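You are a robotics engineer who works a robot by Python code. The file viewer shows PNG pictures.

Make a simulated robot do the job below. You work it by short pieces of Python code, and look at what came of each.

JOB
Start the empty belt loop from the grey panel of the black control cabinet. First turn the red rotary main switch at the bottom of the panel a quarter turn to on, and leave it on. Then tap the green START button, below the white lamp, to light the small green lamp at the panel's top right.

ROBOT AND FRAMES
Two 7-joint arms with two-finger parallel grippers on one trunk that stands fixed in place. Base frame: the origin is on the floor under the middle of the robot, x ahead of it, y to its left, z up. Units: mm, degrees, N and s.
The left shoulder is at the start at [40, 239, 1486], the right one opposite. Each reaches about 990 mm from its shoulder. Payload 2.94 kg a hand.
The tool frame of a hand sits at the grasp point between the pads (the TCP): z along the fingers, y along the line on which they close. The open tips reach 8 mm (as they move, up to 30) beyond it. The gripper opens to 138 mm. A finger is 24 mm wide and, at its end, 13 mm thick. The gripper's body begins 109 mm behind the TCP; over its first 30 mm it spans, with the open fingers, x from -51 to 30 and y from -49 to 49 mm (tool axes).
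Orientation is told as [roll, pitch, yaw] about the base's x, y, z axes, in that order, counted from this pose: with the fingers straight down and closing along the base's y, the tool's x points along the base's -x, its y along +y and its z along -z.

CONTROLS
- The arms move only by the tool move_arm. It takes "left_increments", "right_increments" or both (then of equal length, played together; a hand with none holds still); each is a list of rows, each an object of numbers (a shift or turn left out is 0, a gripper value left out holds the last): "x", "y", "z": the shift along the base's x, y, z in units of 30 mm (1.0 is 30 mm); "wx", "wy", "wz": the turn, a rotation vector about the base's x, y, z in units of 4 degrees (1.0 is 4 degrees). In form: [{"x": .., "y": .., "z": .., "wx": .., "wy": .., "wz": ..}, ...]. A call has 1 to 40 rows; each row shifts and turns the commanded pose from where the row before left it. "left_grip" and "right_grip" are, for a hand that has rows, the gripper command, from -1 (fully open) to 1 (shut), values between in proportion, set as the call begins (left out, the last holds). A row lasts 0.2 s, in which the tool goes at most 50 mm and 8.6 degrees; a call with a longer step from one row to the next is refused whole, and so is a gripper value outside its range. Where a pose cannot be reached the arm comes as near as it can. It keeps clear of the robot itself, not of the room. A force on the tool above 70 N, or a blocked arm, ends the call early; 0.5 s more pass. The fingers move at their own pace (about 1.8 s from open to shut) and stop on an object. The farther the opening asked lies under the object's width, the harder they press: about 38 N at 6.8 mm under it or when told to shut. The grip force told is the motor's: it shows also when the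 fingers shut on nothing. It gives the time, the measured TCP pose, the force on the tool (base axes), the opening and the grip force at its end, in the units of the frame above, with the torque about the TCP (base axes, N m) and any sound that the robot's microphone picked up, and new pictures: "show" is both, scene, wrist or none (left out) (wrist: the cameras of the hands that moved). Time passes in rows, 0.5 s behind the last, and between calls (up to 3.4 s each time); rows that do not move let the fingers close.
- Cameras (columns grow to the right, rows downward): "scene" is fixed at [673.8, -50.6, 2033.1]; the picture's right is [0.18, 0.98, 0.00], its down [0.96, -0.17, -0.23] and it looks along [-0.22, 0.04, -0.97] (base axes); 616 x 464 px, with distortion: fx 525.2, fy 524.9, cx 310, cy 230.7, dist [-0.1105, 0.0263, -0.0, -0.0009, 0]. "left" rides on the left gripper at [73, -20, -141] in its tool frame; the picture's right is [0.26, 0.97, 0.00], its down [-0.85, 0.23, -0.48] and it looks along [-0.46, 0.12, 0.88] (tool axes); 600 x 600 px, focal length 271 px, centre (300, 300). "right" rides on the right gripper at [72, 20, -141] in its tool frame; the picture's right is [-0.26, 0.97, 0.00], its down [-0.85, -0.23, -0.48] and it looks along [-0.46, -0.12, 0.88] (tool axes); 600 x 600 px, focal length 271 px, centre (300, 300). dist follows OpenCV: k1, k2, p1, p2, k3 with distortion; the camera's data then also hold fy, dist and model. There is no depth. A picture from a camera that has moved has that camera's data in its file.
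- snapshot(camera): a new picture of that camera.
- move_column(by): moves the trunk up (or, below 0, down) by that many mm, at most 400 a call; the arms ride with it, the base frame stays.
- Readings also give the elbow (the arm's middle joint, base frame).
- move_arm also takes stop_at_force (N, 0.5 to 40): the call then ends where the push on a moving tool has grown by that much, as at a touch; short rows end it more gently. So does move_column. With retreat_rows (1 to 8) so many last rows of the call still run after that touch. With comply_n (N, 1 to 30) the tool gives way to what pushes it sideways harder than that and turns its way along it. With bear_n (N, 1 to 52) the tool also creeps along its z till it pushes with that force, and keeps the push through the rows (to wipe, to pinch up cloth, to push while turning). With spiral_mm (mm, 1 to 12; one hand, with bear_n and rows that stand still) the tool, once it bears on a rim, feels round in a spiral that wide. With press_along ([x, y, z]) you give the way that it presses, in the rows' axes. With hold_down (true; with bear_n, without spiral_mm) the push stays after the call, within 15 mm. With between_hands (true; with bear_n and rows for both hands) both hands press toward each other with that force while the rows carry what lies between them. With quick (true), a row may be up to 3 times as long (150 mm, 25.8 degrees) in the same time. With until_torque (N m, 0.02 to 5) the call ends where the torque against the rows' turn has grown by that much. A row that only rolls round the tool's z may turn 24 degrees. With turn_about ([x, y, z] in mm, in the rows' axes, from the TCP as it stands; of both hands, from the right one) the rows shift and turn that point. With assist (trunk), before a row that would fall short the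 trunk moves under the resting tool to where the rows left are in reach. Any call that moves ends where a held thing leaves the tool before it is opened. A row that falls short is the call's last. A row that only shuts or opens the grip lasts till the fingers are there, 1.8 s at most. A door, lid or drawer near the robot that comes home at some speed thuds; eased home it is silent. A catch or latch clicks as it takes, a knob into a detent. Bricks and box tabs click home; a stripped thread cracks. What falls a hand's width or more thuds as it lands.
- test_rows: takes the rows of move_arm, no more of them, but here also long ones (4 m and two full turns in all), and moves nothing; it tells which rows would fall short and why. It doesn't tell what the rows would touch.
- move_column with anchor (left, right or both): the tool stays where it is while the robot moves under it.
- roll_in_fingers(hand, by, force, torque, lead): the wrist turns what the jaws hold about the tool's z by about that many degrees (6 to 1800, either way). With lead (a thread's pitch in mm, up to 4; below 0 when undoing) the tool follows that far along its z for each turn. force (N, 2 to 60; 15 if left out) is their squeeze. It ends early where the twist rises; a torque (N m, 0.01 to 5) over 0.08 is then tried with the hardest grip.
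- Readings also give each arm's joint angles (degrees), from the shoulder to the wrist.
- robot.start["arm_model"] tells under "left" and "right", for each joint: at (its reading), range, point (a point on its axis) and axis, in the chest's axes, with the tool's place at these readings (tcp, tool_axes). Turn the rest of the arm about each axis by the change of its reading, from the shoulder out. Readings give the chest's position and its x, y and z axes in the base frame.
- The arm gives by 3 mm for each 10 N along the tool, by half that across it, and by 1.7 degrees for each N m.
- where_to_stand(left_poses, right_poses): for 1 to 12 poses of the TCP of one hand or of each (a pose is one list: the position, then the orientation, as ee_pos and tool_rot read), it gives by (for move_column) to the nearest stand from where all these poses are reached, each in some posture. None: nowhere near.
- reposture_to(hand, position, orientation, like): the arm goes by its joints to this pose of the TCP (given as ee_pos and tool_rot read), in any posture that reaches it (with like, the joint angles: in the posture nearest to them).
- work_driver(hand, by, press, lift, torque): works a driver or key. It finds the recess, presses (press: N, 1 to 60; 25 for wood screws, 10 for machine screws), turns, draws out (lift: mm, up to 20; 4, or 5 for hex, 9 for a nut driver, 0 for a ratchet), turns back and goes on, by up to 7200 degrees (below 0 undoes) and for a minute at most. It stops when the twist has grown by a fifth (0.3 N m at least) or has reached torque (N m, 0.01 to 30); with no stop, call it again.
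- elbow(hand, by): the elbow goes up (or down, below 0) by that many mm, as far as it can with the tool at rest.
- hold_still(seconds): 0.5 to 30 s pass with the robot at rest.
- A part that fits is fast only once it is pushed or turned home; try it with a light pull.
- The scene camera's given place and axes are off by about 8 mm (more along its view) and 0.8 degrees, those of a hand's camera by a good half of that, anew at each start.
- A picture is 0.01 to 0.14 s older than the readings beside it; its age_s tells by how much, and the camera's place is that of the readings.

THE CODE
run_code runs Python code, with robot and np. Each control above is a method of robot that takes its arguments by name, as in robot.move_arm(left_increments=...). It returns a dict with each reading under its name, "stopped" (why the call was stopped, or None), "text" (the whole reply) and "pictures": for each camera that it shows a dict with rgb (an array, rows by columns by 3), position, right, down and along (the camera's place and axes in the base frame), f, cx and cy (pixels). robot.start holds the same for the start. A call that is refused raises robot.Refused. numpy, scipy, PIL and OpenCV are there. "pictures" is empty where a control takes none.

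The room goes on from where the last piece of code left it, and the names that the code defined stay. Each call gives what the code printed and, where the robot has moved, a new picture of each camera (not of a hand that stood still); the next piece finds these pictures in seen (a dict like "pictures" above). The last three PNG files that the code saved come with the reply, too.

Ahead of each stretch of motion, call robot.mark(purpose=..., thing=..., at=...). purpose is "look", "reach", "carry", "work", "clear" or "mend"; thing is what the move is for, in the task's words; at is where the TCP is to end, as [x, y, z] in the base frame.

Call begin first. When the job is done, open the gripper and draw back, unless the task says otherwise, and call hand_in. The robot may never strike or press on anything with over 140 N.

Request:
begin()

```text
The code runs in /workdir/runs/start0.
time: 0.0
left_ee_pos: [548.7, 213.2, 1497.1]
left_tool_rot: [0.0, 0.0, 0.0]
left_contact_force: [0.2, 0.3, -1.5]
left_moment: [0.0, -0.02, -0.01]
left_gripper_width: 138.0
left_finger_force: 0.0
left_joint angles: [120.5, 64.6, -88.9, 95.3, 124.2, -96.9, 55.2]
left_elbow: [277.0, 440.9, 1695.3]
right_ee_pos: [522.2, -271.0, 1469.0]
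right_tool_rot: [0.0, 0.0, 0.0]
right_contact_force: [0.1, -0.2, -0.1]
right_moment: [0.0, 0.01, -0.01]
right_gripper_width: 138.0
right_finger_force: 0.0
right_joint angles: [92.0, 68.0, -57.6, 82.7, -77.4, 113.7, -141.1]
right_elbow: [300.9, -497.0, 1577.8]
trunk travel left (down, up): [-625.0, 109.0]
chest position: [1.4, -0.2, 1454.5]
chest axes: [[1.0, 0.0004, -0.003], [-0.0004, 1.0, 0.0001], [0.003, -0.0001, 1.0]]
at 0 s; pictures: scene, right, left
```

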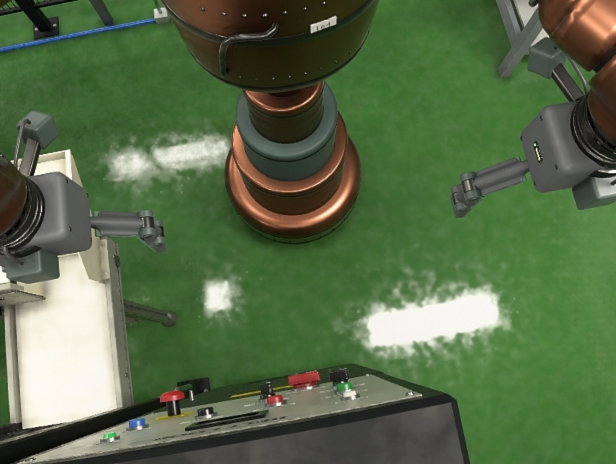

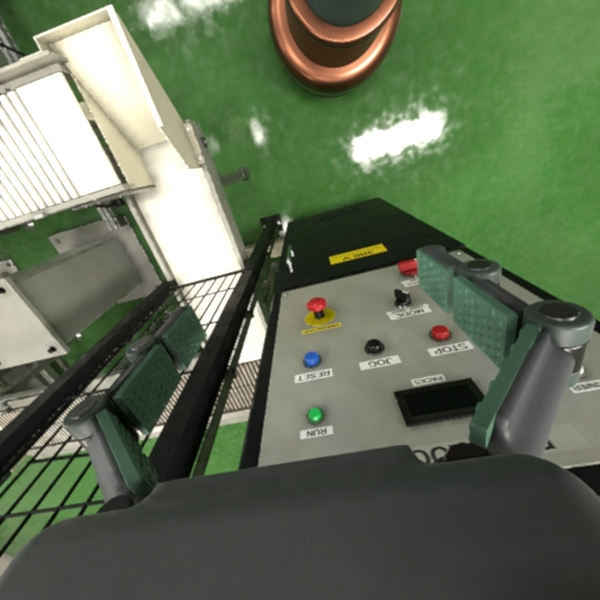

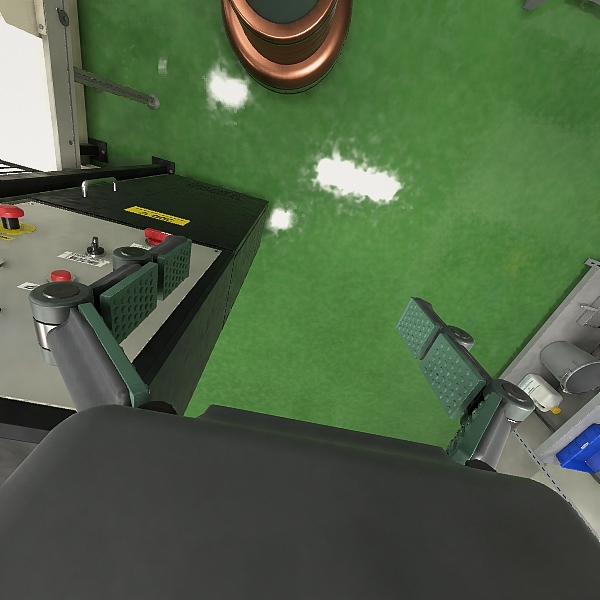

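```python
from PIL import Image
import cv2
S=robot.start
print(S.keys())
for k,p in S['pictures'].items():
    print(k,{a:b for a,b in p.items() if a!='rgb'})
print(S['arm_model'])
def crop(p,box,s,name):
    im=Image.fromarray(p['rgb']).crop(box)
    im=im.resize((im.width*s,im.height*s),Image.BICUBIC); im.save(name)
P0=S['pictures']
crop(P0['scene'],(80,340,470,464),4,'a.png')
crop(P0['right'],(240,220,600,480),4,'b.png')
crop(P0['left'],(0,170,280,430),4,'c.png')
```

```text
dict_keys(['stopped', 'text', 'time', 'left_ee_pos', 'left_tool_rot', 'left_contact_force', 'left_moment', 'left_gripper_width', 'left_finger_force', 'left_joint angles', 'left_elbow', 'right_ee_pos', 'right_tool_rot', 'right_contact_force', 'right_moment', 'right_gripper_width', 'right_finger_force', 'right_joint angles', 'right_elbow', 'trunk travel left (down, up)', 'chest position', 'chest axes', 'pictures', 'arm_model'])
scene {'position': array([ 673.8,  -50.6, 2033.1]), 'right': array([0.1774, 0.9841, 0.    ]), 'down': array([ 0.9588, -0.1728, -0.2255]), 'along': array([-0.222 ,  0.04  , -0.9742]), 'f': 525.2, 'cx': 310.0, 'cy': 230.7, 'fy': 524.9, 'dist': array([-0.1105,  0.0263, -0.    , -0.0009,  0.    ]), 'model': 'radial', 'age_s': 0.107}
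right {'position': array([ 449.9, -251.9, 1609.8]), 'right': array([0.2616, 0.9652, 0.0015]), 'down': array([ 0.8491, -0.231 ,  0.4751]), 'along': array([ 0.4589, -0.123 , -0.88  ]), 'f': 271.4, 'cx': 300.0, 'cy': 300.0, 'age_s': 0.023}
left {'position': array([ 476.5,  192.8, 1638. ]), 'right': array([-2.645e-01,  9.644e-01,  9.000e-04]), 'down': array([0.8478, 0.2321, 0.4768]), 'along': array([ 0.4596,  0.1269, -0.879 ]), 'f': 271.4, 'cx': 300.0, 'cy': 300.0, 'age_s': 0.04}
{'left': {'at': [120.54, 64.61, -88.86, 95.27, 124.18, -96.94, 55.16], 'range': [[-66.0, 170.0], [-23.0, 147.0], [-147.0, 147.0], [2.0, 144.0], [-164.0, 164.0], [-115.0, 115.0], [-172.0, 172.0]], 'point': [[19.5, 175.0, 0.1], [38.4, 239.2, 31.6], [103.8, 306.8, 92.9], [276.2, 440.5, 241.6], [359.2, 367.2, 273.0], [546.3, 213.4, 302.1], [546.6, 213.4, 247.1]], 'axis': [[0.0001, -0.9554, -0.2955], [-0.5084, -0.2545, 0.8227], [-0.5825, -0.6019, -0.5462], [0.521, 0.2393, -0.8193], [-0.5678, 0.8139, -0.1233], [-0.8199, -0.5724, -0.0029], [-0.0038, 0.0003, 1.0]], 'slides': [False, False, False, False, False, False, False], 'tcp': [547.3, 213.4, 45.1], 'tool_axes': [[-1.0, -0.0014, -0.0038], [-0.0014, 1.0, -0.0003], [0.0038, -0.0003, -1.0]]}, 'right': {'at': [92.01, 68.02, -57.64, 82.69, -77.43, 113.67, -141.05], 'range': [[-66.0, 170.0], [-23.0, 147.0], [-147.0, 147.0], [2.0, 144.0], [-164.0, 164.0], [-115.0, 115.0], [-172.0, 172.0]], 'point': [[19.5, -174.8, 0.1], [41.4, -242.1, 21.7], [112.3, -324.6, 49.9], [297.8, -495.6, 127.4], [393.7, -457.7, 178.5], [519.6, -271.5, 273.3], [519.7, -271.4, 218.3]], 'axis': [[-0.0001, -0.9553, 0.2956], [0.0353, -0.2954, -0.9547], [0.6312, -0.7341, 0.2505], [-0.4445, -0.0777, 0.8924], [0.7108, 0.5757, 0.4042], [-0.6289, 0.7775, -0.0016], [0.0034, 0.0006, -1.0]], 'slides':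 [False, False, False, False, False, False, False], 'tcp': [520.4, -271.3, 16.3], 'tool_axes': [[-1.0, -0.0003, -0.0034], [-0.0003, 1.0, 0.0006], [0.0034, 0.0006, -1.0]]}}
at 0 s; pictures: a.png, b.png, c.png
```

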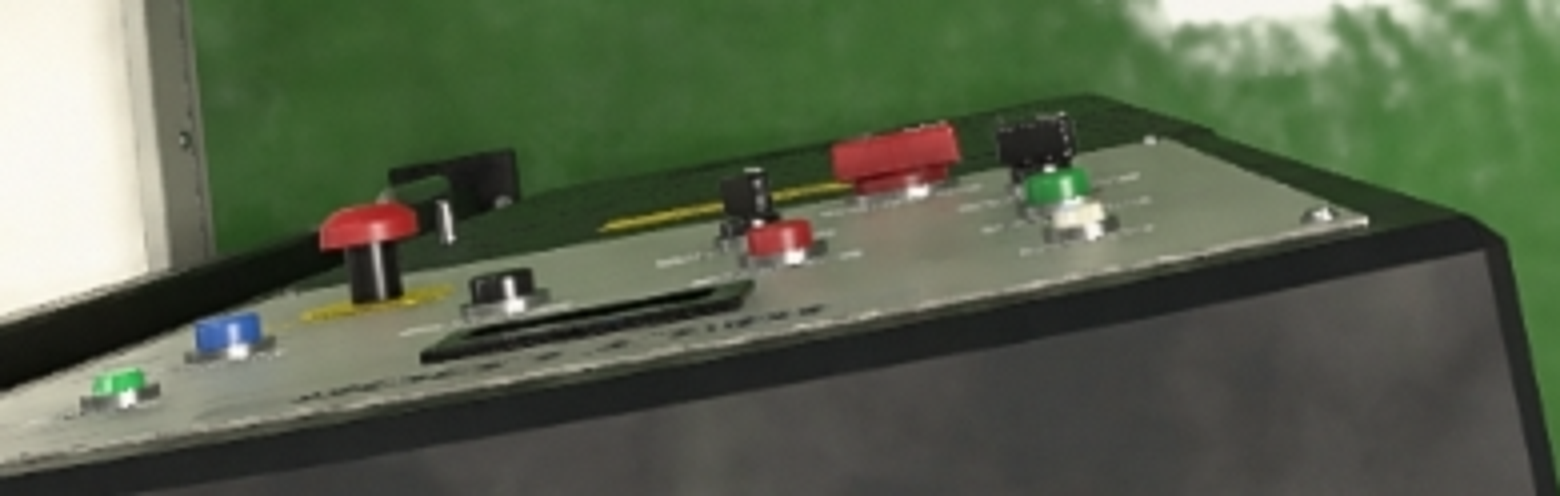

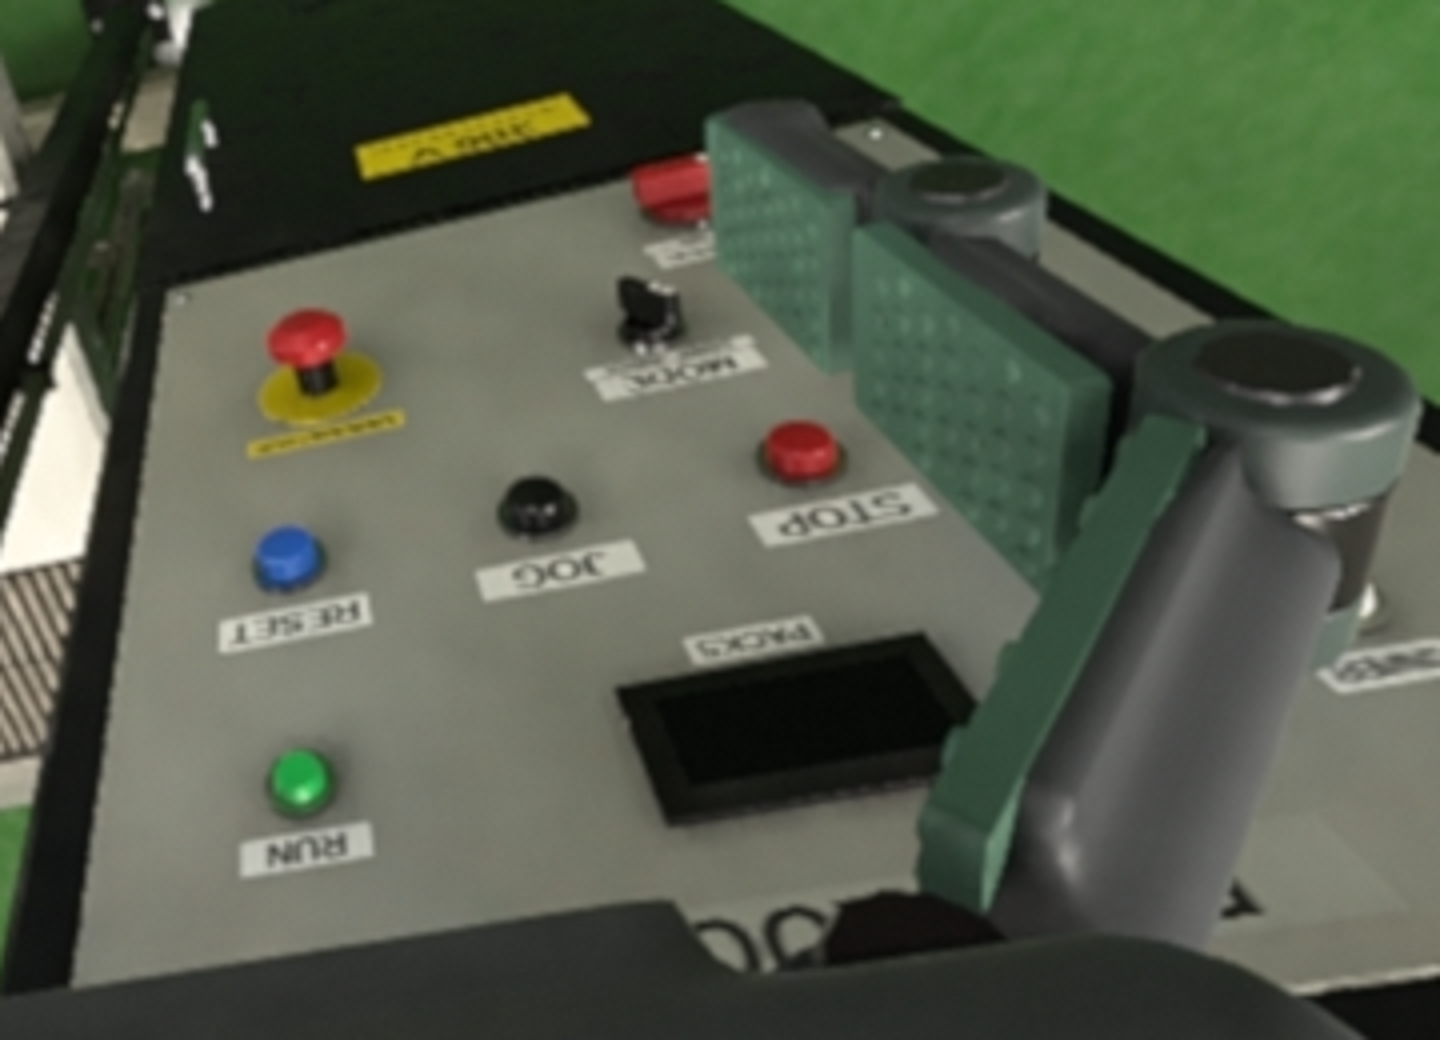

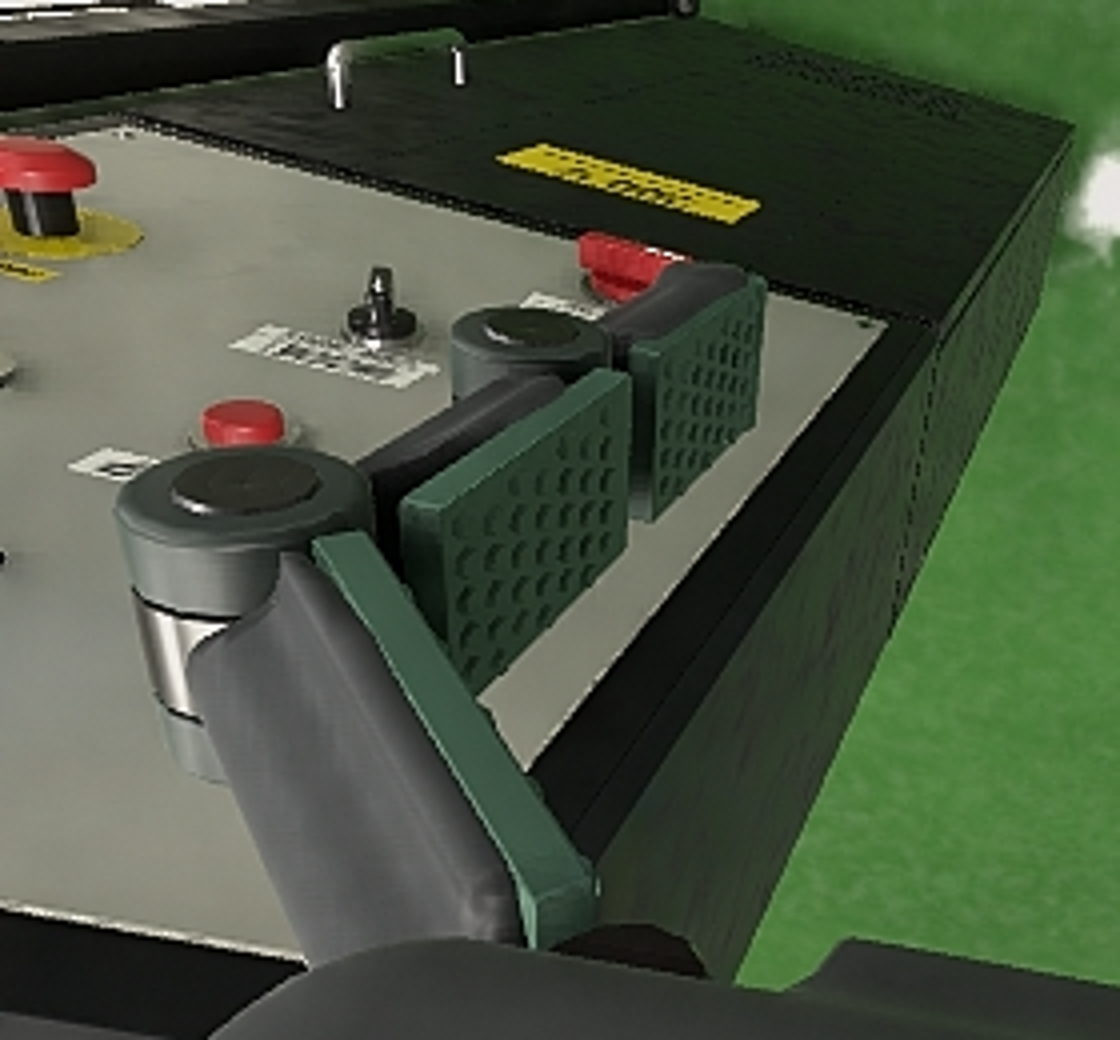

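```python
def ray(p,u,v):
    if 'dist' in p and p.get('dist') is not None:
        K=np.array([[p['f'],0,p['cx']],[0,p.get('fy',p['f']),p['cy']],[0,0,1]])
        x,y=cv2.undistortPoints(np.array([[[u,v]]],float),K,np.array(p['dist'],float))[0,0]
    else:
        x,y=(u-p['cx'])/p['f'],(v-p['cy'])/p['f']
    d=x*np.array(p['right'])+y*np.array(p['down'])+np.array(p['along'])
    return np.array(p['position'],float),d/np.linalg.norm(d)
def proj(p,X):
    d=np.array(X)-p['position']; c=np.array([d@p['right'],d@p['down'],d@p['along']])
    x,y=c[0]/c[2],c[1]/c[2]
    if p.get('dist') is not None:
        k1,k2,p1,p2,k3=p['dist']; r2=x*x+y*y; s=1+k1*r2+k2*r2*r2+k3*r2**3
        x,y=x*s+2*p1*x*y+p2*(r2+2*x*x),y*s+p1*(r2+2*y*y)+2*p2*x*y
    return np.array([p['cx']+p['f']*x,p['cy']+p.get('fy',p['f'])*y])
def tri(rs):
    A=np.zeros((3,3));b=np.zeros(3)
    for o,d in rs:
        M=np.eye(3)-np.outer(d,d);A+=M;b+=M@o
    X=np.linalg.solve(A,b)
    return X,[round(float(np.linalg.norm(np.cross(X-o,d))),1) for o,d in rs]
off={'scene':(80,340),'right':(240,220),'left':(0,170)}
pts={'estop':dict(scene=(368,212),right=(307,330),left=(35,152)),
'stop':dict(scene=(780,226),right=(801,440),left=(243,410)),
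'mode':dict(scene=(746,172),right=(642,290),left=(380,275)),
'screwBR':dict(scene=(290,292),right=(183,298),left=(125,133)),
'screwBL':dict(scene=(1151,140),right=(875,133),left=(865,323)),
'run':dict(scene=(120,373),right=(300,775)),
'reset':dict(scene=(228,318),right=(288,547)),
'jog':dict(scene=(502,274),right=(537,497)),
'mainR':dict(scene=(835,146),right=(634,180),left=(582,236)),
'white':dict(scene=(1078,208),right=(1350,590)),
'dispTR':dict(scene=(422,356),right=(668,822)),
}
X0={}
for n,d in pts.items():
    rs=[ray(P0[c],off[c][0]+(u+.5)/4-.5,off[c][1]+(v+.5)/4-.5) for c,(u,v) in d.items()]
    X,e=tri(rs);X0[n]=X;print(n,X.round(1),e)
```

```text
estop [ 701.9 -287.5 1136.9] [1.9, 6.8, 6.3]
stop [ 725.6 -109.5 1268. ] [1.2, 6.0, 6.5]
mode [ 711.1 -129.7 1156.7] [0.9, 7.1, 6.4]
screwBR [ 737.2 -368.   996.5] [1.3, 5.8, 5.1]
screwBL [ 736.5   50.3 1002.9] [0.8, 5.7, 5.7]
run [ 728.9 -307.3 1379.6] [1.1, 1.1]
reset [ 724.8 -306.4 1277.2] [0.7, 0.7]
jog [ 725.6 -208.8 1277.6] [0.9, 0.9]
mainR [ 711.5  -97.1 1041.1] [1.0, 5.3, 4.7]
white [ 728.7  -12.5 1383.4] [0.4, 0.4]
dispTR [ 735.1 -206.6 1411.9] [0.6, 0.6]
at 0 s; pictures: none, as the robot has not moved
```

```python
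def onx(p,u,v,x):
    o,d=ray(p,u,v); return o+d*(x-o[0])/d[0]
def sc(u,v): return (80+(u+.5)/4-.5,340+(v+.5)/4-.5)
def onz(p,u,v,z):
    o,d=ray(p,u,v); return o+d*(z-o[2])/d[2]
for n,uv,z in [('mainR',(835,146),1041),('mainL',(955,125),1041),('mainbase',(905,190),1041),('start',(1056,174),1277),('sel2',(1035,117),1157),('white',(1078,208),1382),('screwTL',(1322,214),1480),('cornerTL',(1368,222),1490),('cabTL',(1470,214),1500)]:
    print(n,onz(P0['scene'],*sc(*uv),z).round(1))
crop(P0['scene'],(270,360,380,410),12,'a.png')
crop(P0['right'],(380,245,450,320),12,'b.png')
crop(P0['left'],(120,215,200,270),12,'c.png')
```

```text
mainR [ 710.7  -97.6 1041. ]
mainL [ 711.1  -41.6 1041. ]
mainbase [ 735.8  -69.4 1041. ]
start [ 725.2  -12.1 1277. ]
sel2 [ 709.5  -10.1 1157. ]
white [ 729.1  -12.8 1382. ]
screwTL [ 733.9   42.7 1480. ]
cornerTL [ 737.    52.1 1490. ]
cabTL [ 738.8   75.6 1500. ]
at 0 s; pictures: a.png, b.png, c.png
```

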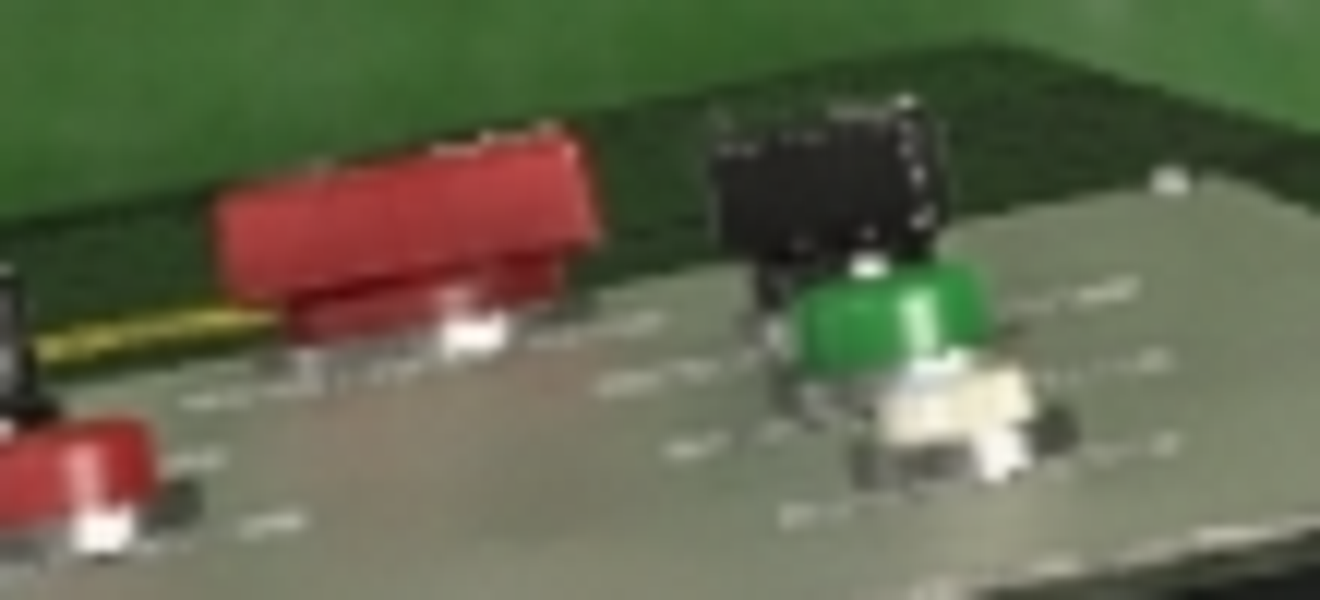

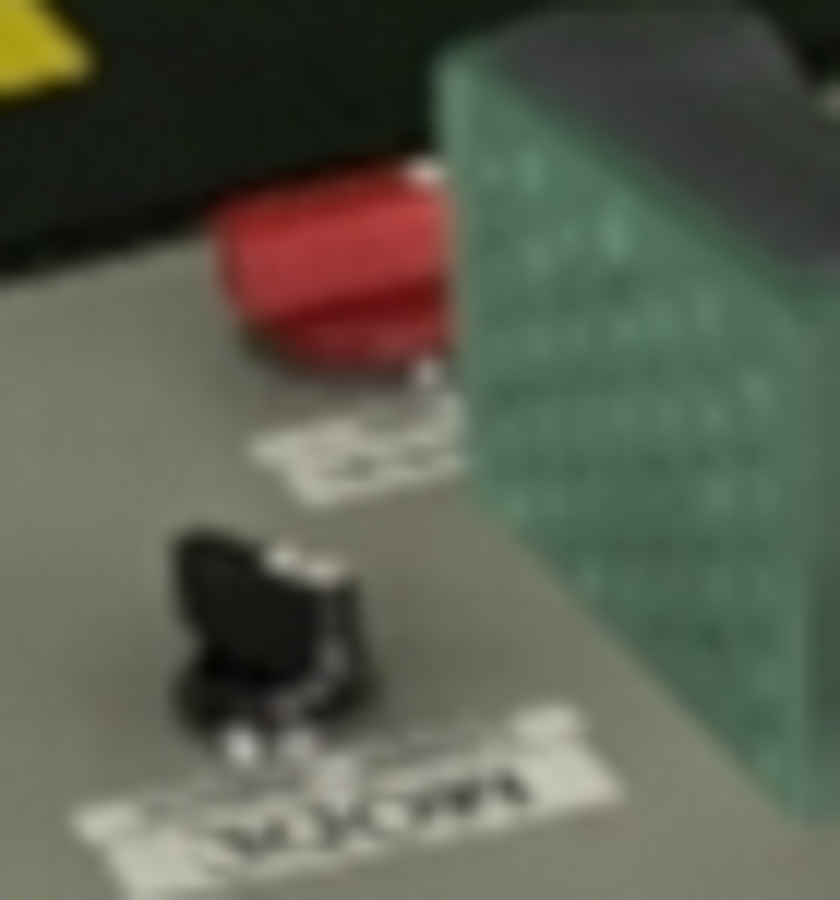

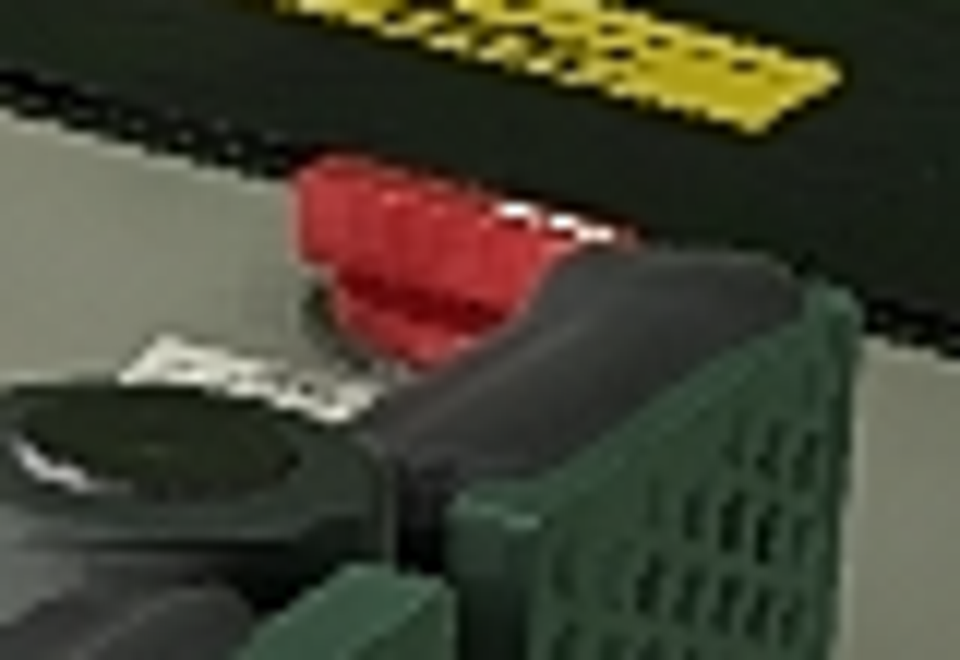

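```python
from scipy.spatial.transform import Rotation as Rot, Slerp
R0=np.diag([-1.,1,-1])
def Rof(rpy): return Rot.from_euler('xyz',rpy,degrees=True).as_matrix()@R0
def rpyof(R): return Rot.from_matrix(R@R0.T).as_euler('xyz',degrees=True)
def Rfwd(roll): return Rot.from_euler('x',roll,degrees=True).as_matrix()@Rof([0,-90,0])
def row(dp,dr): return dict(x=dp[0]/30,y=dp[1]/30,z=dp[2]/30,wx=dr[0]/4,wy=dr[1]/4,wz=dr[2]/4)
def rows_from(poses):
    out=[]
    for (p0,Ra),(p1,Rb) in zip(poses[:-1],poses[1:]):
        out.append({k:float(v) for k,v in row(np.array(p1)-np.array(p0),Rot.from_matrix(Rb@Ra.T).as_rotvec(degrees=True)).items()})
    return out
def seg(p0,Ra,p1,Rb,n,ease=True):
    rv=Rot.from_matrix(Rb@Ra.T).as_rotvec(); out=[]
    for i in range(n+1):
        s=i/n
        if ease: s=0.5*s+0.5*(3*s*s-2*s**3)
        out.append((np.array(p0)+(np.array(p1)-np.array(p0))*s,Rot.from_rotvec(rv*s).as_matrix()@Ra))
    return out
for hand in ['right','left']:
    p=np.array(S[hand+'_ee_pos']);R=Rof(S[hand+'_tool_rot'])
    for roll in [-90,90]:
        ps=seg(p,R,[630,-70,1041],Rfwd(roll),18,False)
        ps+=seg([630,-70,1041],Rfwd(roll),[712,-70,1041],Rfwd(roll),2,False)[1:]
        ps+=seg([712,-70,1041],Rfwd(roll),[712,-70,1041],Rfwd(roll+90),11,False)[1:]
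        ps+=seg([712,-70,1041],Rfwd(roll+90),[650,-70,1041],Rfwd(roll+90),2,False)[1:]
        ps+=seg([650,-70,1041],Rfwd(roll+90),[650,-12,1277],Rfwd(roll+90),5,False)[1:]
        ps+=seg([650,-12,1277],Rfwd(roll+90),[710,-12,1277],Rfwd(roll+90),2,False)[1:]
        r=robot.test_rows(**{hand+'_increments':rows_from(ps)})
        print(hand,roll,r['text'])
print(r.keys())
```

```text
right -90 right hand would fall short: row 19, 26 (row 19: joint 3, 5 at its end (1 is at the shoulder); short by 11.0 mm and 1.0 degrees; another posture of the arm reaches the last pose; with assist the robot looks for a place from which the rows are in reach)
right 90 right hand would fall short: row 15, 16, 17, 18 (row 15: the arm would meet the robot's body; short by 10.0 mm and 3.0 degrees; another posture of the arm reaches the last pose; with assist the robot looks for a place from which the rows are in reach)
left -90 left hand would fall short: row 17, 18, 19, 20 (row 17: joint 7 at its end (1 is at the shoulder); short by 12.0 mm and 3.0 degrees; another posture of the arm reaches the last pose; with assist the robot looks for a place from which the rows are in reach)
left 90 every row is in reach
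dict_keys(['stopped', 'text', 'every row is in reach', 'pictures'])
at 0 s; pictures: scene
```

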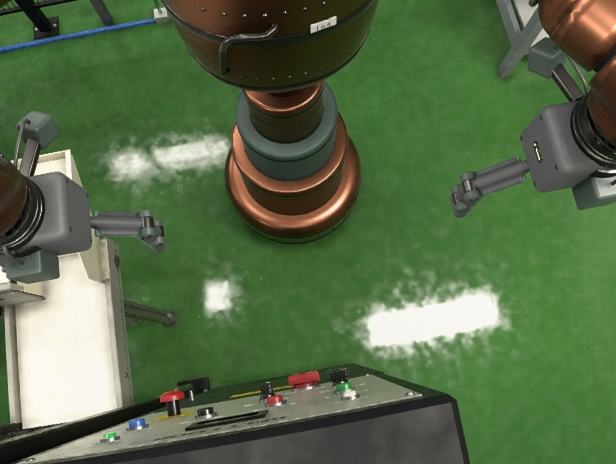

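```python
CAM=dict(pos=np.array([73,-20,-141.]),right=np.array([0.26,0.97,0]),down=np.array([-0.85,0.23,-0.48]),along=np.array([-0.46,0.12,0.88]))
def camat(p,R): return dict(position=p+R@CAM['pos'],right=R@CAM['right'],down=R@CAM['down'],along=R@CAM['along'],f=271.4,cx=300,cy=300)
pL=np.array(S['left_ee_pos']);RL=Rof(S['left_tool_rot'])
path=seg(pL,RL,[635,-70,1041],Rfwd(90),20,False)
for i in range(0,21,2):
    p,R=path[i];c=camat(p,R)
    print(i,p.round(),rpyof(R).round(),'main',proj(c,[711,-70,1041]).round(),'start',proj(c,[725,-12,1277]).round(),'white',proj(c,[729,-12,1382]).round(),'cam',c['position'].round(),'wrist',(p-257*R[:,2]).round())
print(robot.test_rows(left_increments=rows_from(path))['text'])
```

```text
0 [ 549.  213. 1497.] [0. 0. 0.] main [157. 234.] start [124. 294.] white [ 73. 339.] cam [ 476.  193. 1638.] wrist [ 549.  213. 1754.]
2 [ 557.  185. 1451.] [ 7. -6. -7.] main [142. 229.] start [125. 312.] white [ 84. 379.] cam [ 465.  159. 1580.] wrist [ 525.  156. 1705.]
4 [ 566.  157. 1406.] [ 16. -12. -16.] main [128. 230.] start [137. 335.] white [115. 423.] cam [ 456.  128. 1518.] wrist [ 498.  104. 1648.]
6 [ 575.  128. 1360.] [ 25. -16. -25.] main [118. 235.] start [164. 360.] white [168. 463.] cam [ 449.  101. 1455.] wrist [ 471.   57. 1585.]
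8 [ 583.  100. 1315.] [ 35. -19. -35.] main [115. 245.] start [204. 381.] white [238. 490.] cam [ 444.   79. 1391.] wrist [ 445.   18. 1515.]
10 [ 592.   72. 1269.] [ 45. -19. -45.] main [121. 257.] start [257. 394.] white [318. 498.] cam [ 443.   60. 1325.] wrist [ 421.  -14. 1440.]
12 [ 600.   43. 1223.] [ 55. -19. -55.] main [138. 270.] start [318. 396.] white [397. 485.] cam [ 445.   44. 1261.] wrist [ 400.  -39. 1362.]
14 [ 609.   15. 1178.] [ 65. -16. -65.] main [166. 279.] start [381. 383.] white [471. 456.] cam [ 451.   32. 1197.] wrist [ 385.  -56. 1281.]
16 [ 618.  -13. 1132.] [ 74. -12. -74.] main [204. 282.] start [445. 356.] white [539. 411.] cam [ 462.   21. 1136.] wrist [ 376.  -66. 1200.]
18 [ 626.  -42. 1087.] [ 83.  -6. -83.] main [249. 275.] start [509. 314.] white [602. 353.] cam [ 476.   12. 1077.] wrist [ 373.  -71. 1119.]
20 [ 635.  -70. 1041.] [ 90.   0. -90.] main [301. 255.] start [575. 256.] white [666. 282.] cam [ 494.    3. 1021.] wrist [ 378.  -70. 1041.]
every row is in reach
at 0 s; pictures: scene
```

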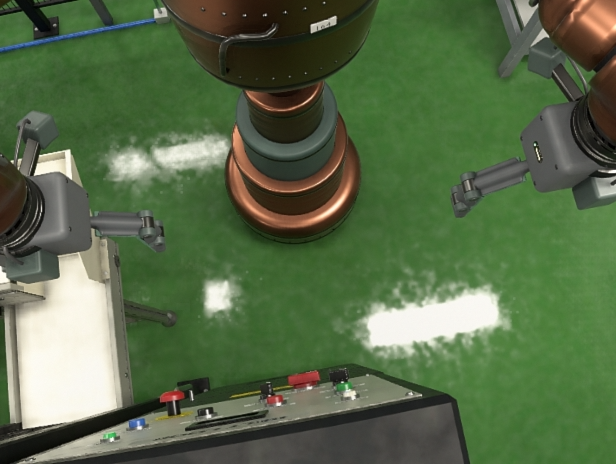

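```python
robot.mark(purpose="reach",thing="red rotary main switch",at=[700,-70,1041])
pm,Rm=path[16]
ps=seg(pL,RL,pm,Rm,17)
r1=robot.move_arm(left_increments=rows_from(ps),left_grip=0.35,show='wrist')
print(r1['text'])
cmd=(pm.copy(),Rm.copy())
```

```text
time: 4.0
left_ee_pos: [618.2, -15.0, 1132.4]
left_tool_rot: [74.4, -11.9, -74.3]
left_contact_force: [0.6, -0.4, 0.1]
left_moment: [0.01, -0.03, 0.02]
left_gripper_width: 45.5
left_finger_force: 0.1
left_joint angles: [99.3, 7.0, -133.5, 102.5, 31.4, -94.1, 81.2]
left_elbow: [403.2, 145.9, 1484.3]
right_ee_pos: [522.3, -271.5, 1468.5]
right_tool_rot: [0.1, 0.0, 0.0]
right_contact_force: [0.0, 0.0, -0.4]
right_moment: [0.01, 0.02, -0.03]
right_gripper_width: 138.0
right_finger_force: 0.1
right_joint angles: [92.2, 68.0, -57.6, 82.6, -77.4, 113.9, -141.1]
right_elbow: [299.9, -496.8, 1580.5]
left joints allow a turn about the tool's z of: [270.0, -170.0]
trunk travel left (down, up): [-625.0, 109.0]
chest position: [1.6, -1.5, 1452.3]
chest axes: [[1.0, 0.0, -0.0031], [0.0, 1.0, 0.0004], [0.0031, -0.0004, 1.0]]
at 4 s; pictures: scene, left
```

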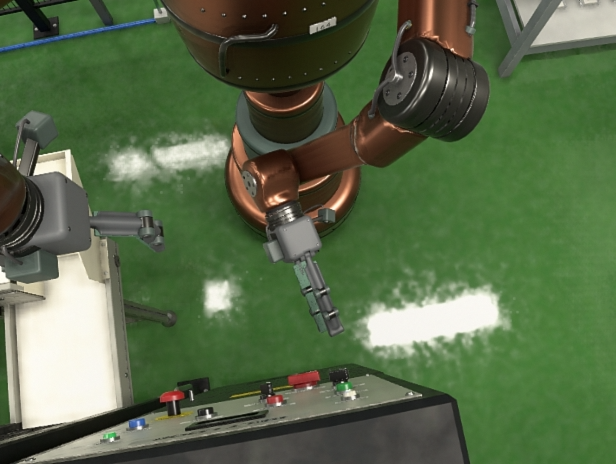

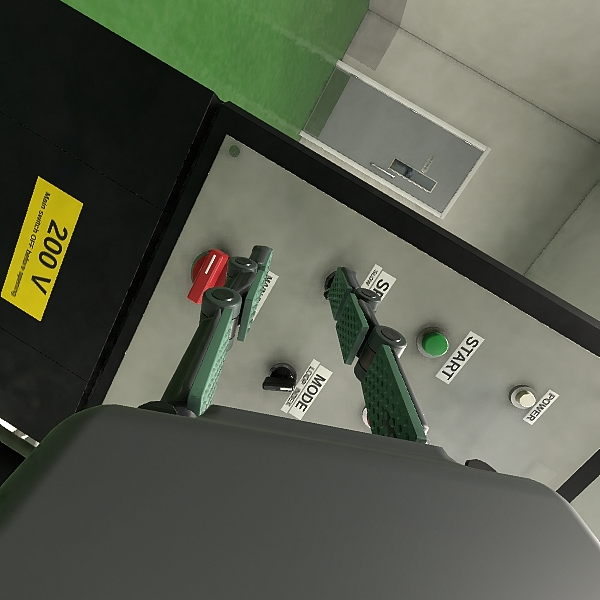

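```python
P1=dict(seen)
print({a:b for a,b in P1['left'].items() if a!='rgb'})
crop(P1['left'],(170,225,290,335),10,'a.png')
crop(P1['left'],(400,305,570,435),8,'b.png')
crop(P1['scene'],(260,270,380,410),8,'c.png')
```

```text
{'position': array([ 462.6,   20.2, 1135.8]), 'right': array([0.1281, 0.5016, 0.8556]), 'down': array([-0.1766, -0.8373,  0.5174]), 'along': array([ 0.9759, -0.2173, -0.0187]), 'f': 271.4, 'cx': 300.0, 'cy': 300.0, 'age_s': 0.032}
at 4 s; pictures: a.png, b.png, c.png
```

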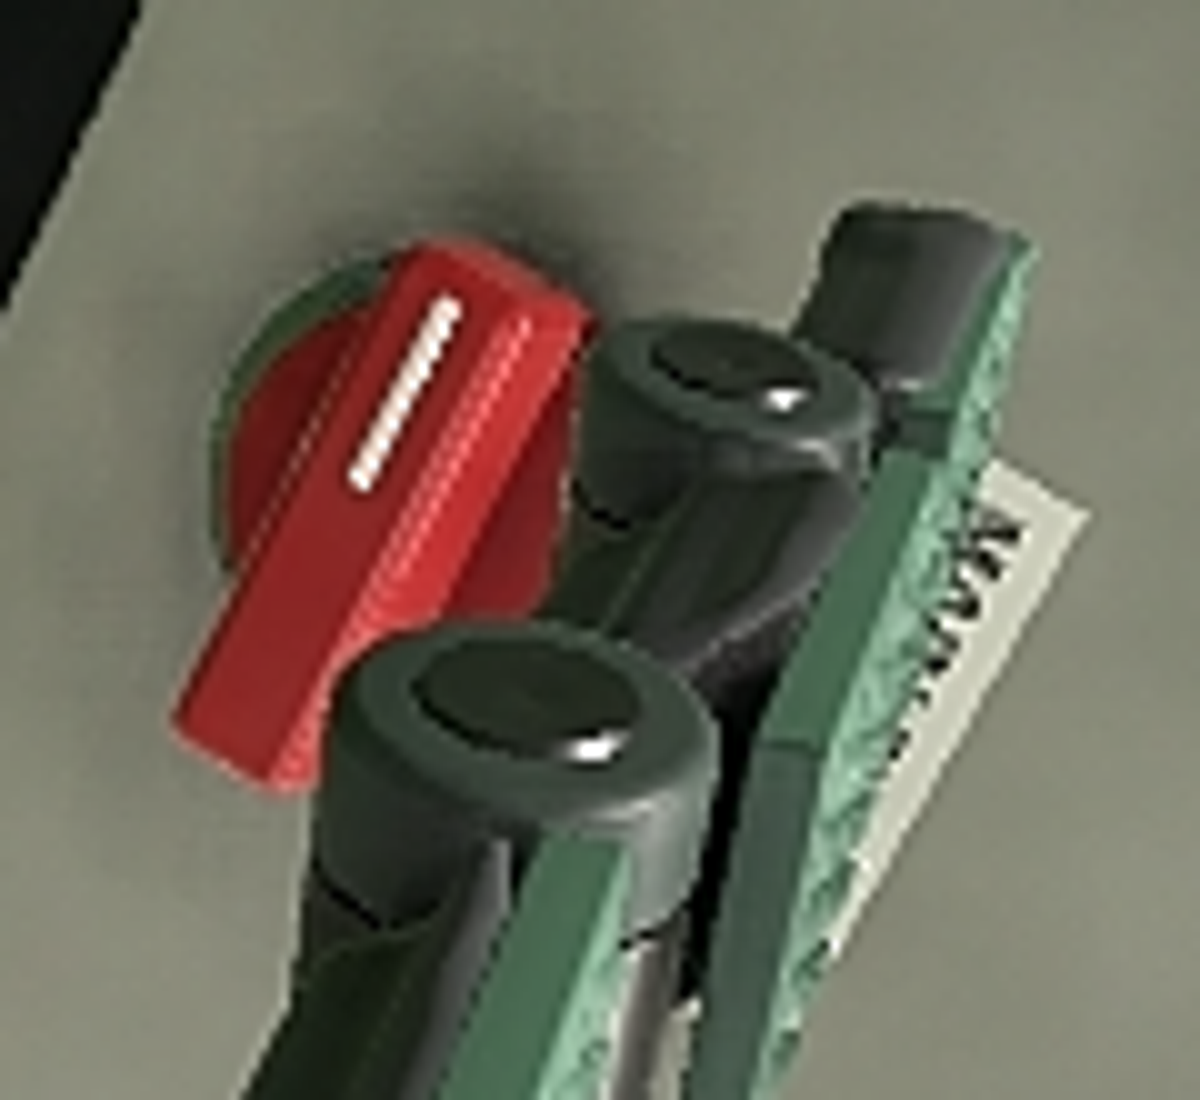

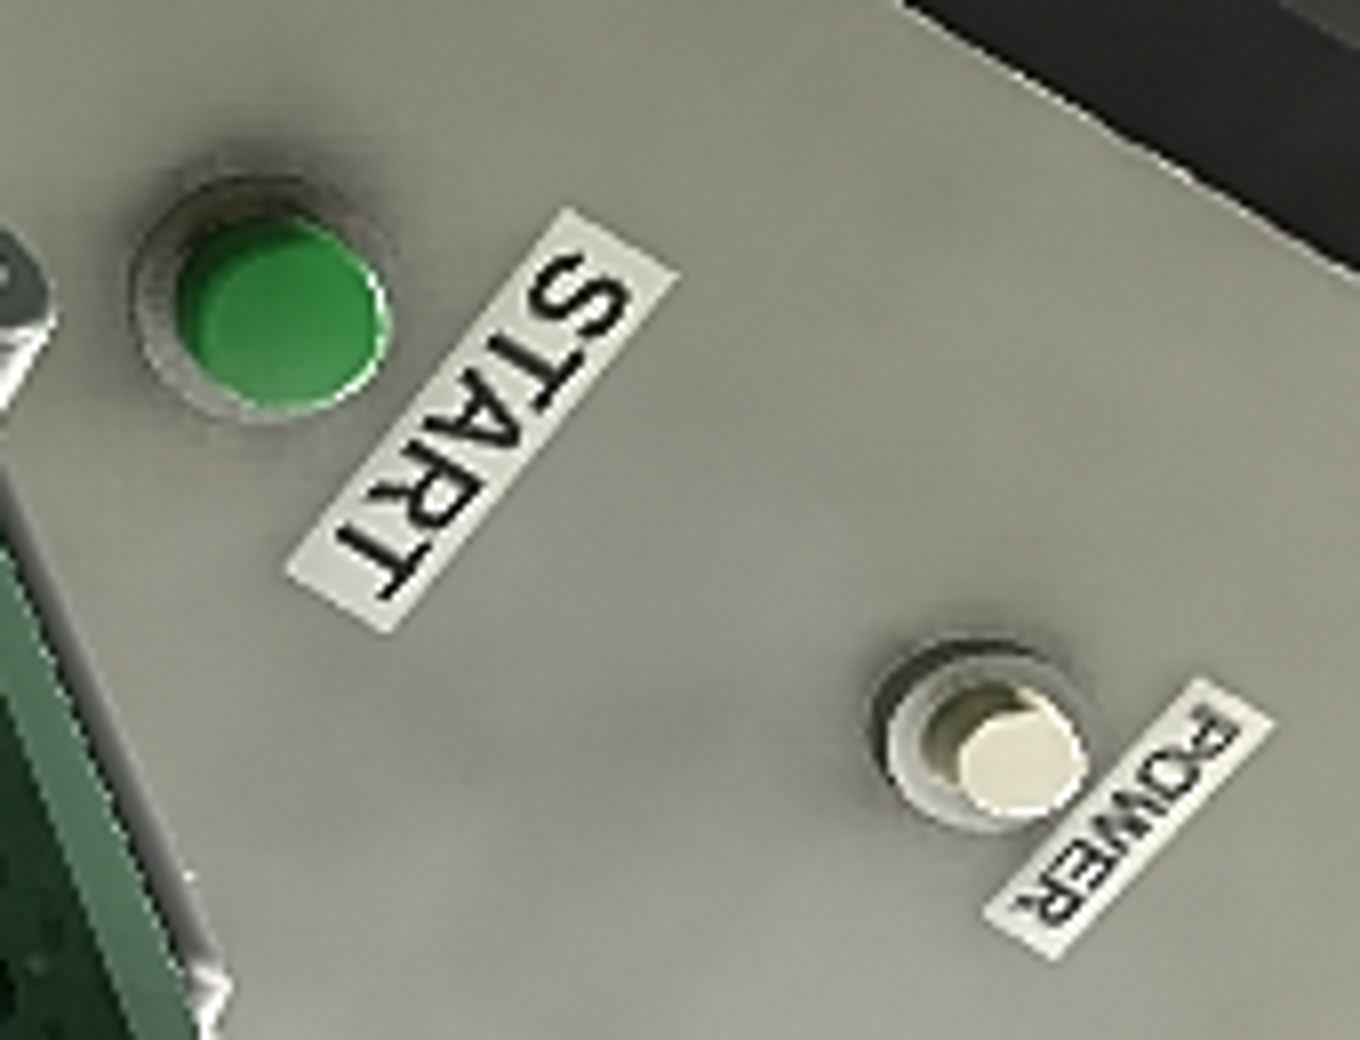

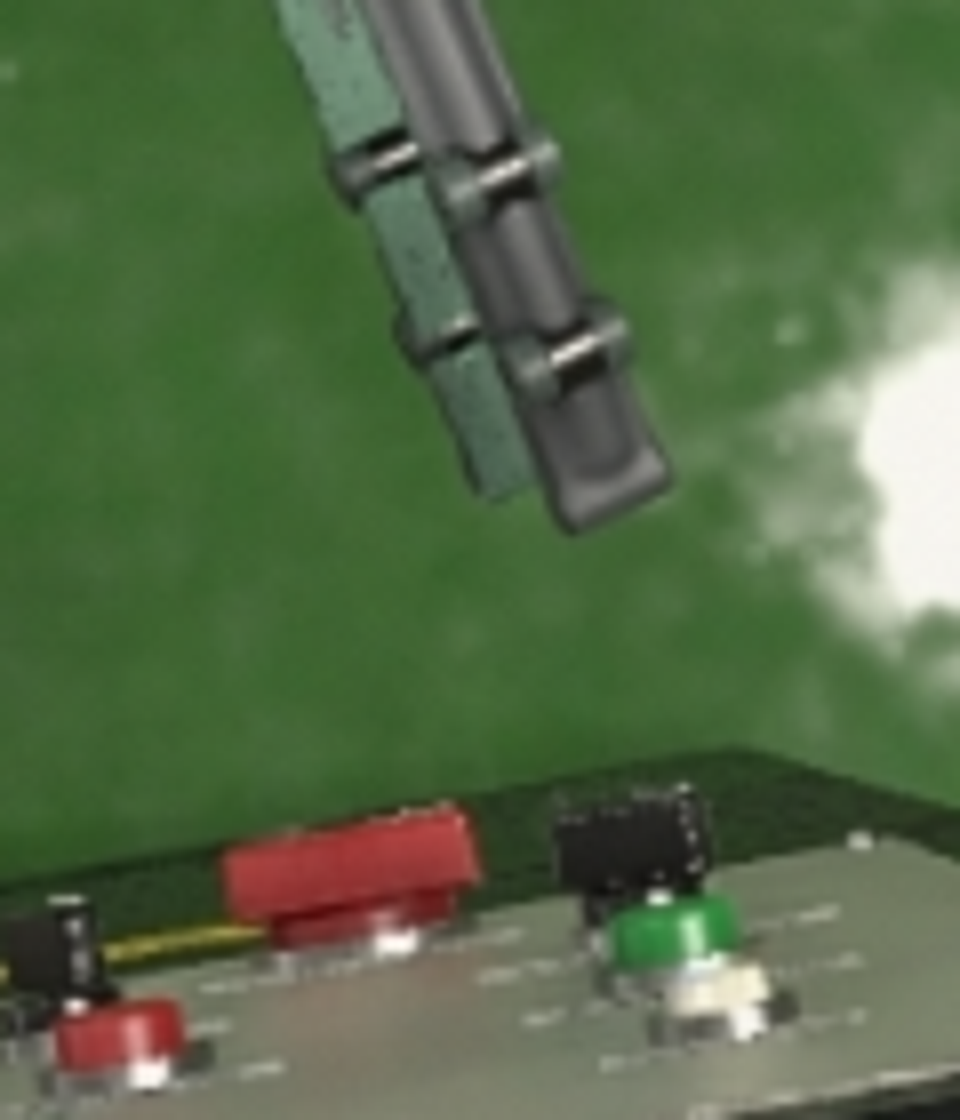

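```python
def cp(o,s,u,v): return (o[0]+(u+.5)/s-.5,o[1]+(v+.5)/s-.5)
A=lambda u,v: cp((170,225),10,u,v)
B=lambda u,v: cp((400,305),8,u,v)
for n,uv,x in [('bar c1',A(418,243),711),('bar c2',A(528,305),711),('bar c3',A(170,722),711),('bar c4',A(275,790),711),('mark in',A(357,487),711),('mark out',A(452,298),711),('start',B(296,325),725),('white',B(1022,763),729),('screw',(234.5,151),736)]:
    print(n,onx(P1['left'],*uv,x).round(1))
print(tri([ray(P1['left'],*B(296,325)),ray(P0['scene'],*sc(1056,174))]))
print(tri([ray(P1['left'],234.5,151),ray(P0['left'],*cp((0,170),4,865,323))]))
# finger tip in tool frame
def toolray(p,r,u,v):
    o,d=ray(p,u,v);R=Rof(r['left_tool_rot']);return R.T@(o-np.array(r['left_ee_pos'])),R.T@d
o,d=toolray(P1['left'],r1,*A(1035,238))
print(o,d,o+d*(12-o[0])/d[0])
```

```text
bar c1 [ 711.   -37.2 1034.2]
bar c2 [ 711.   -36.8 1046.2]
bar c3 [ 711.   -91.8 1033. ]
bar c4 [ 711.   -92.2 1045.4]
mark in [ 711.   -60.9 1039.3]
mark out [ 711.   -40.  1039.4]
start [ 725.    -6.9 1265.1]
white [ 729.    -7.4 1368.3]
screw [ 736.    52.  1002.2]
(array([ 726.12717482,   -9.23752866, 1265.5633656 ]), [2.2, 2.2])
(array([ 729.90972173,   51.8100228 , 1004.93207301]), [0.5, 0.5])
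[  73.65793559  -19.42426136 -140.21115004] [-0.31656026 -0.01413688  0.94846705] [ 12.         -22.17776835  44.52625033]
at 4 s; pictures: none, as the robot has not moved
```

```python
pg=np.array([645,-69,1040.]);Rg=Rfwd(90)
ps=seg(cmd[0],cmd[1],pg,Rg,6)
r2=robot.move_arm(left_increments=rows_from(ps),show='wrist')
print(r2['text'])
cmd=(pg.copy(),Rg.copy())
```

```text
time: 5.9
left_ee_pos: [644.8, -69.2, 1041.7]
left_tool_rot: [89.9, -0.2, -90.3]
left_contact_force: [0.0, -0.3, 0.8]
left_moment: [-0.02, 0.0, -0.01]
left_gripper_width: 45.5
left_finger_force: 0.0
left_joint angles: [76.5, -2.1, -141.5, 70.1, 5.8, -92.7, 65.7]
left_elbow: [372.7, 140.0, 1326.7]
right_ee_pos: [522.3, -271.5, 1468.4]
right_tool_rot: [0.1, 0.0, 0.0]
right_contact_force: [-0.7, 0.2, 0.4]
right_moment: [-0.03, -0.02, -0.01]
right_gripper_width: 138.0
right_finger_force: 0.1
right_joint angles: [92.1, 68.2, -58.0, 82.9, -77.3, 113.4, -141.1]
right_elbow: [298.3, -497.6, 1583.0]
left joints allow a turn about the tool's z of: [240.0, -140.0]
trunk travel left (down, up): [-625.0, 109.0]
chest position: [1.6, -0.5, 1455.2]
chest axes: [[1.0, 0.0, -0.0029], [0.0, 1.0, 0.0004], [0.0029, -0.0004, 1.0]]
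at 6 s; pictures: scene, left
```

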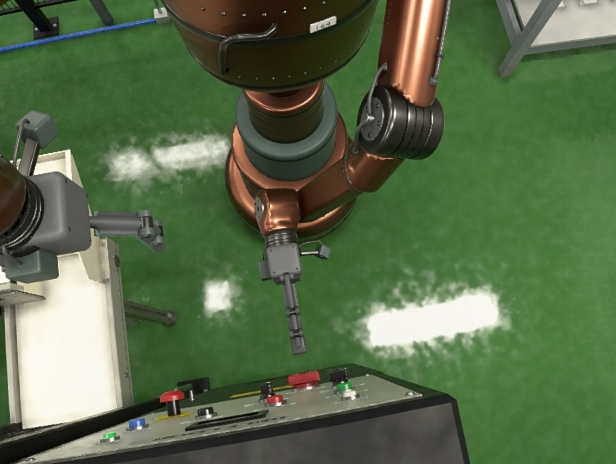

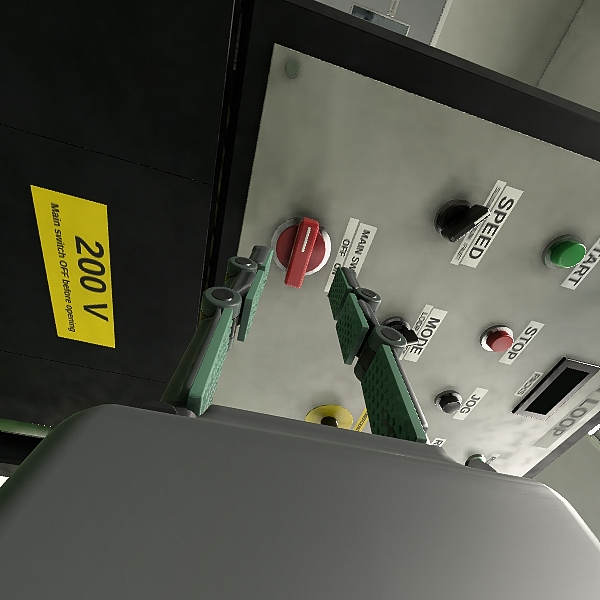

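```python
P2=dict(seen)
crop(P2['left'],(240,200,390,320),9,'a.png')
crop(P2['scene'],(270,320,350,400),12,'b.png')
im=Image.fromarray(P2['left']['rgb']).crop((400,160,600,400)).resize((1000,1200),Image.BICUBIC);im.save('c.png')
```

```text
at 6 s; pictures: a.png, b.png, c.png
```

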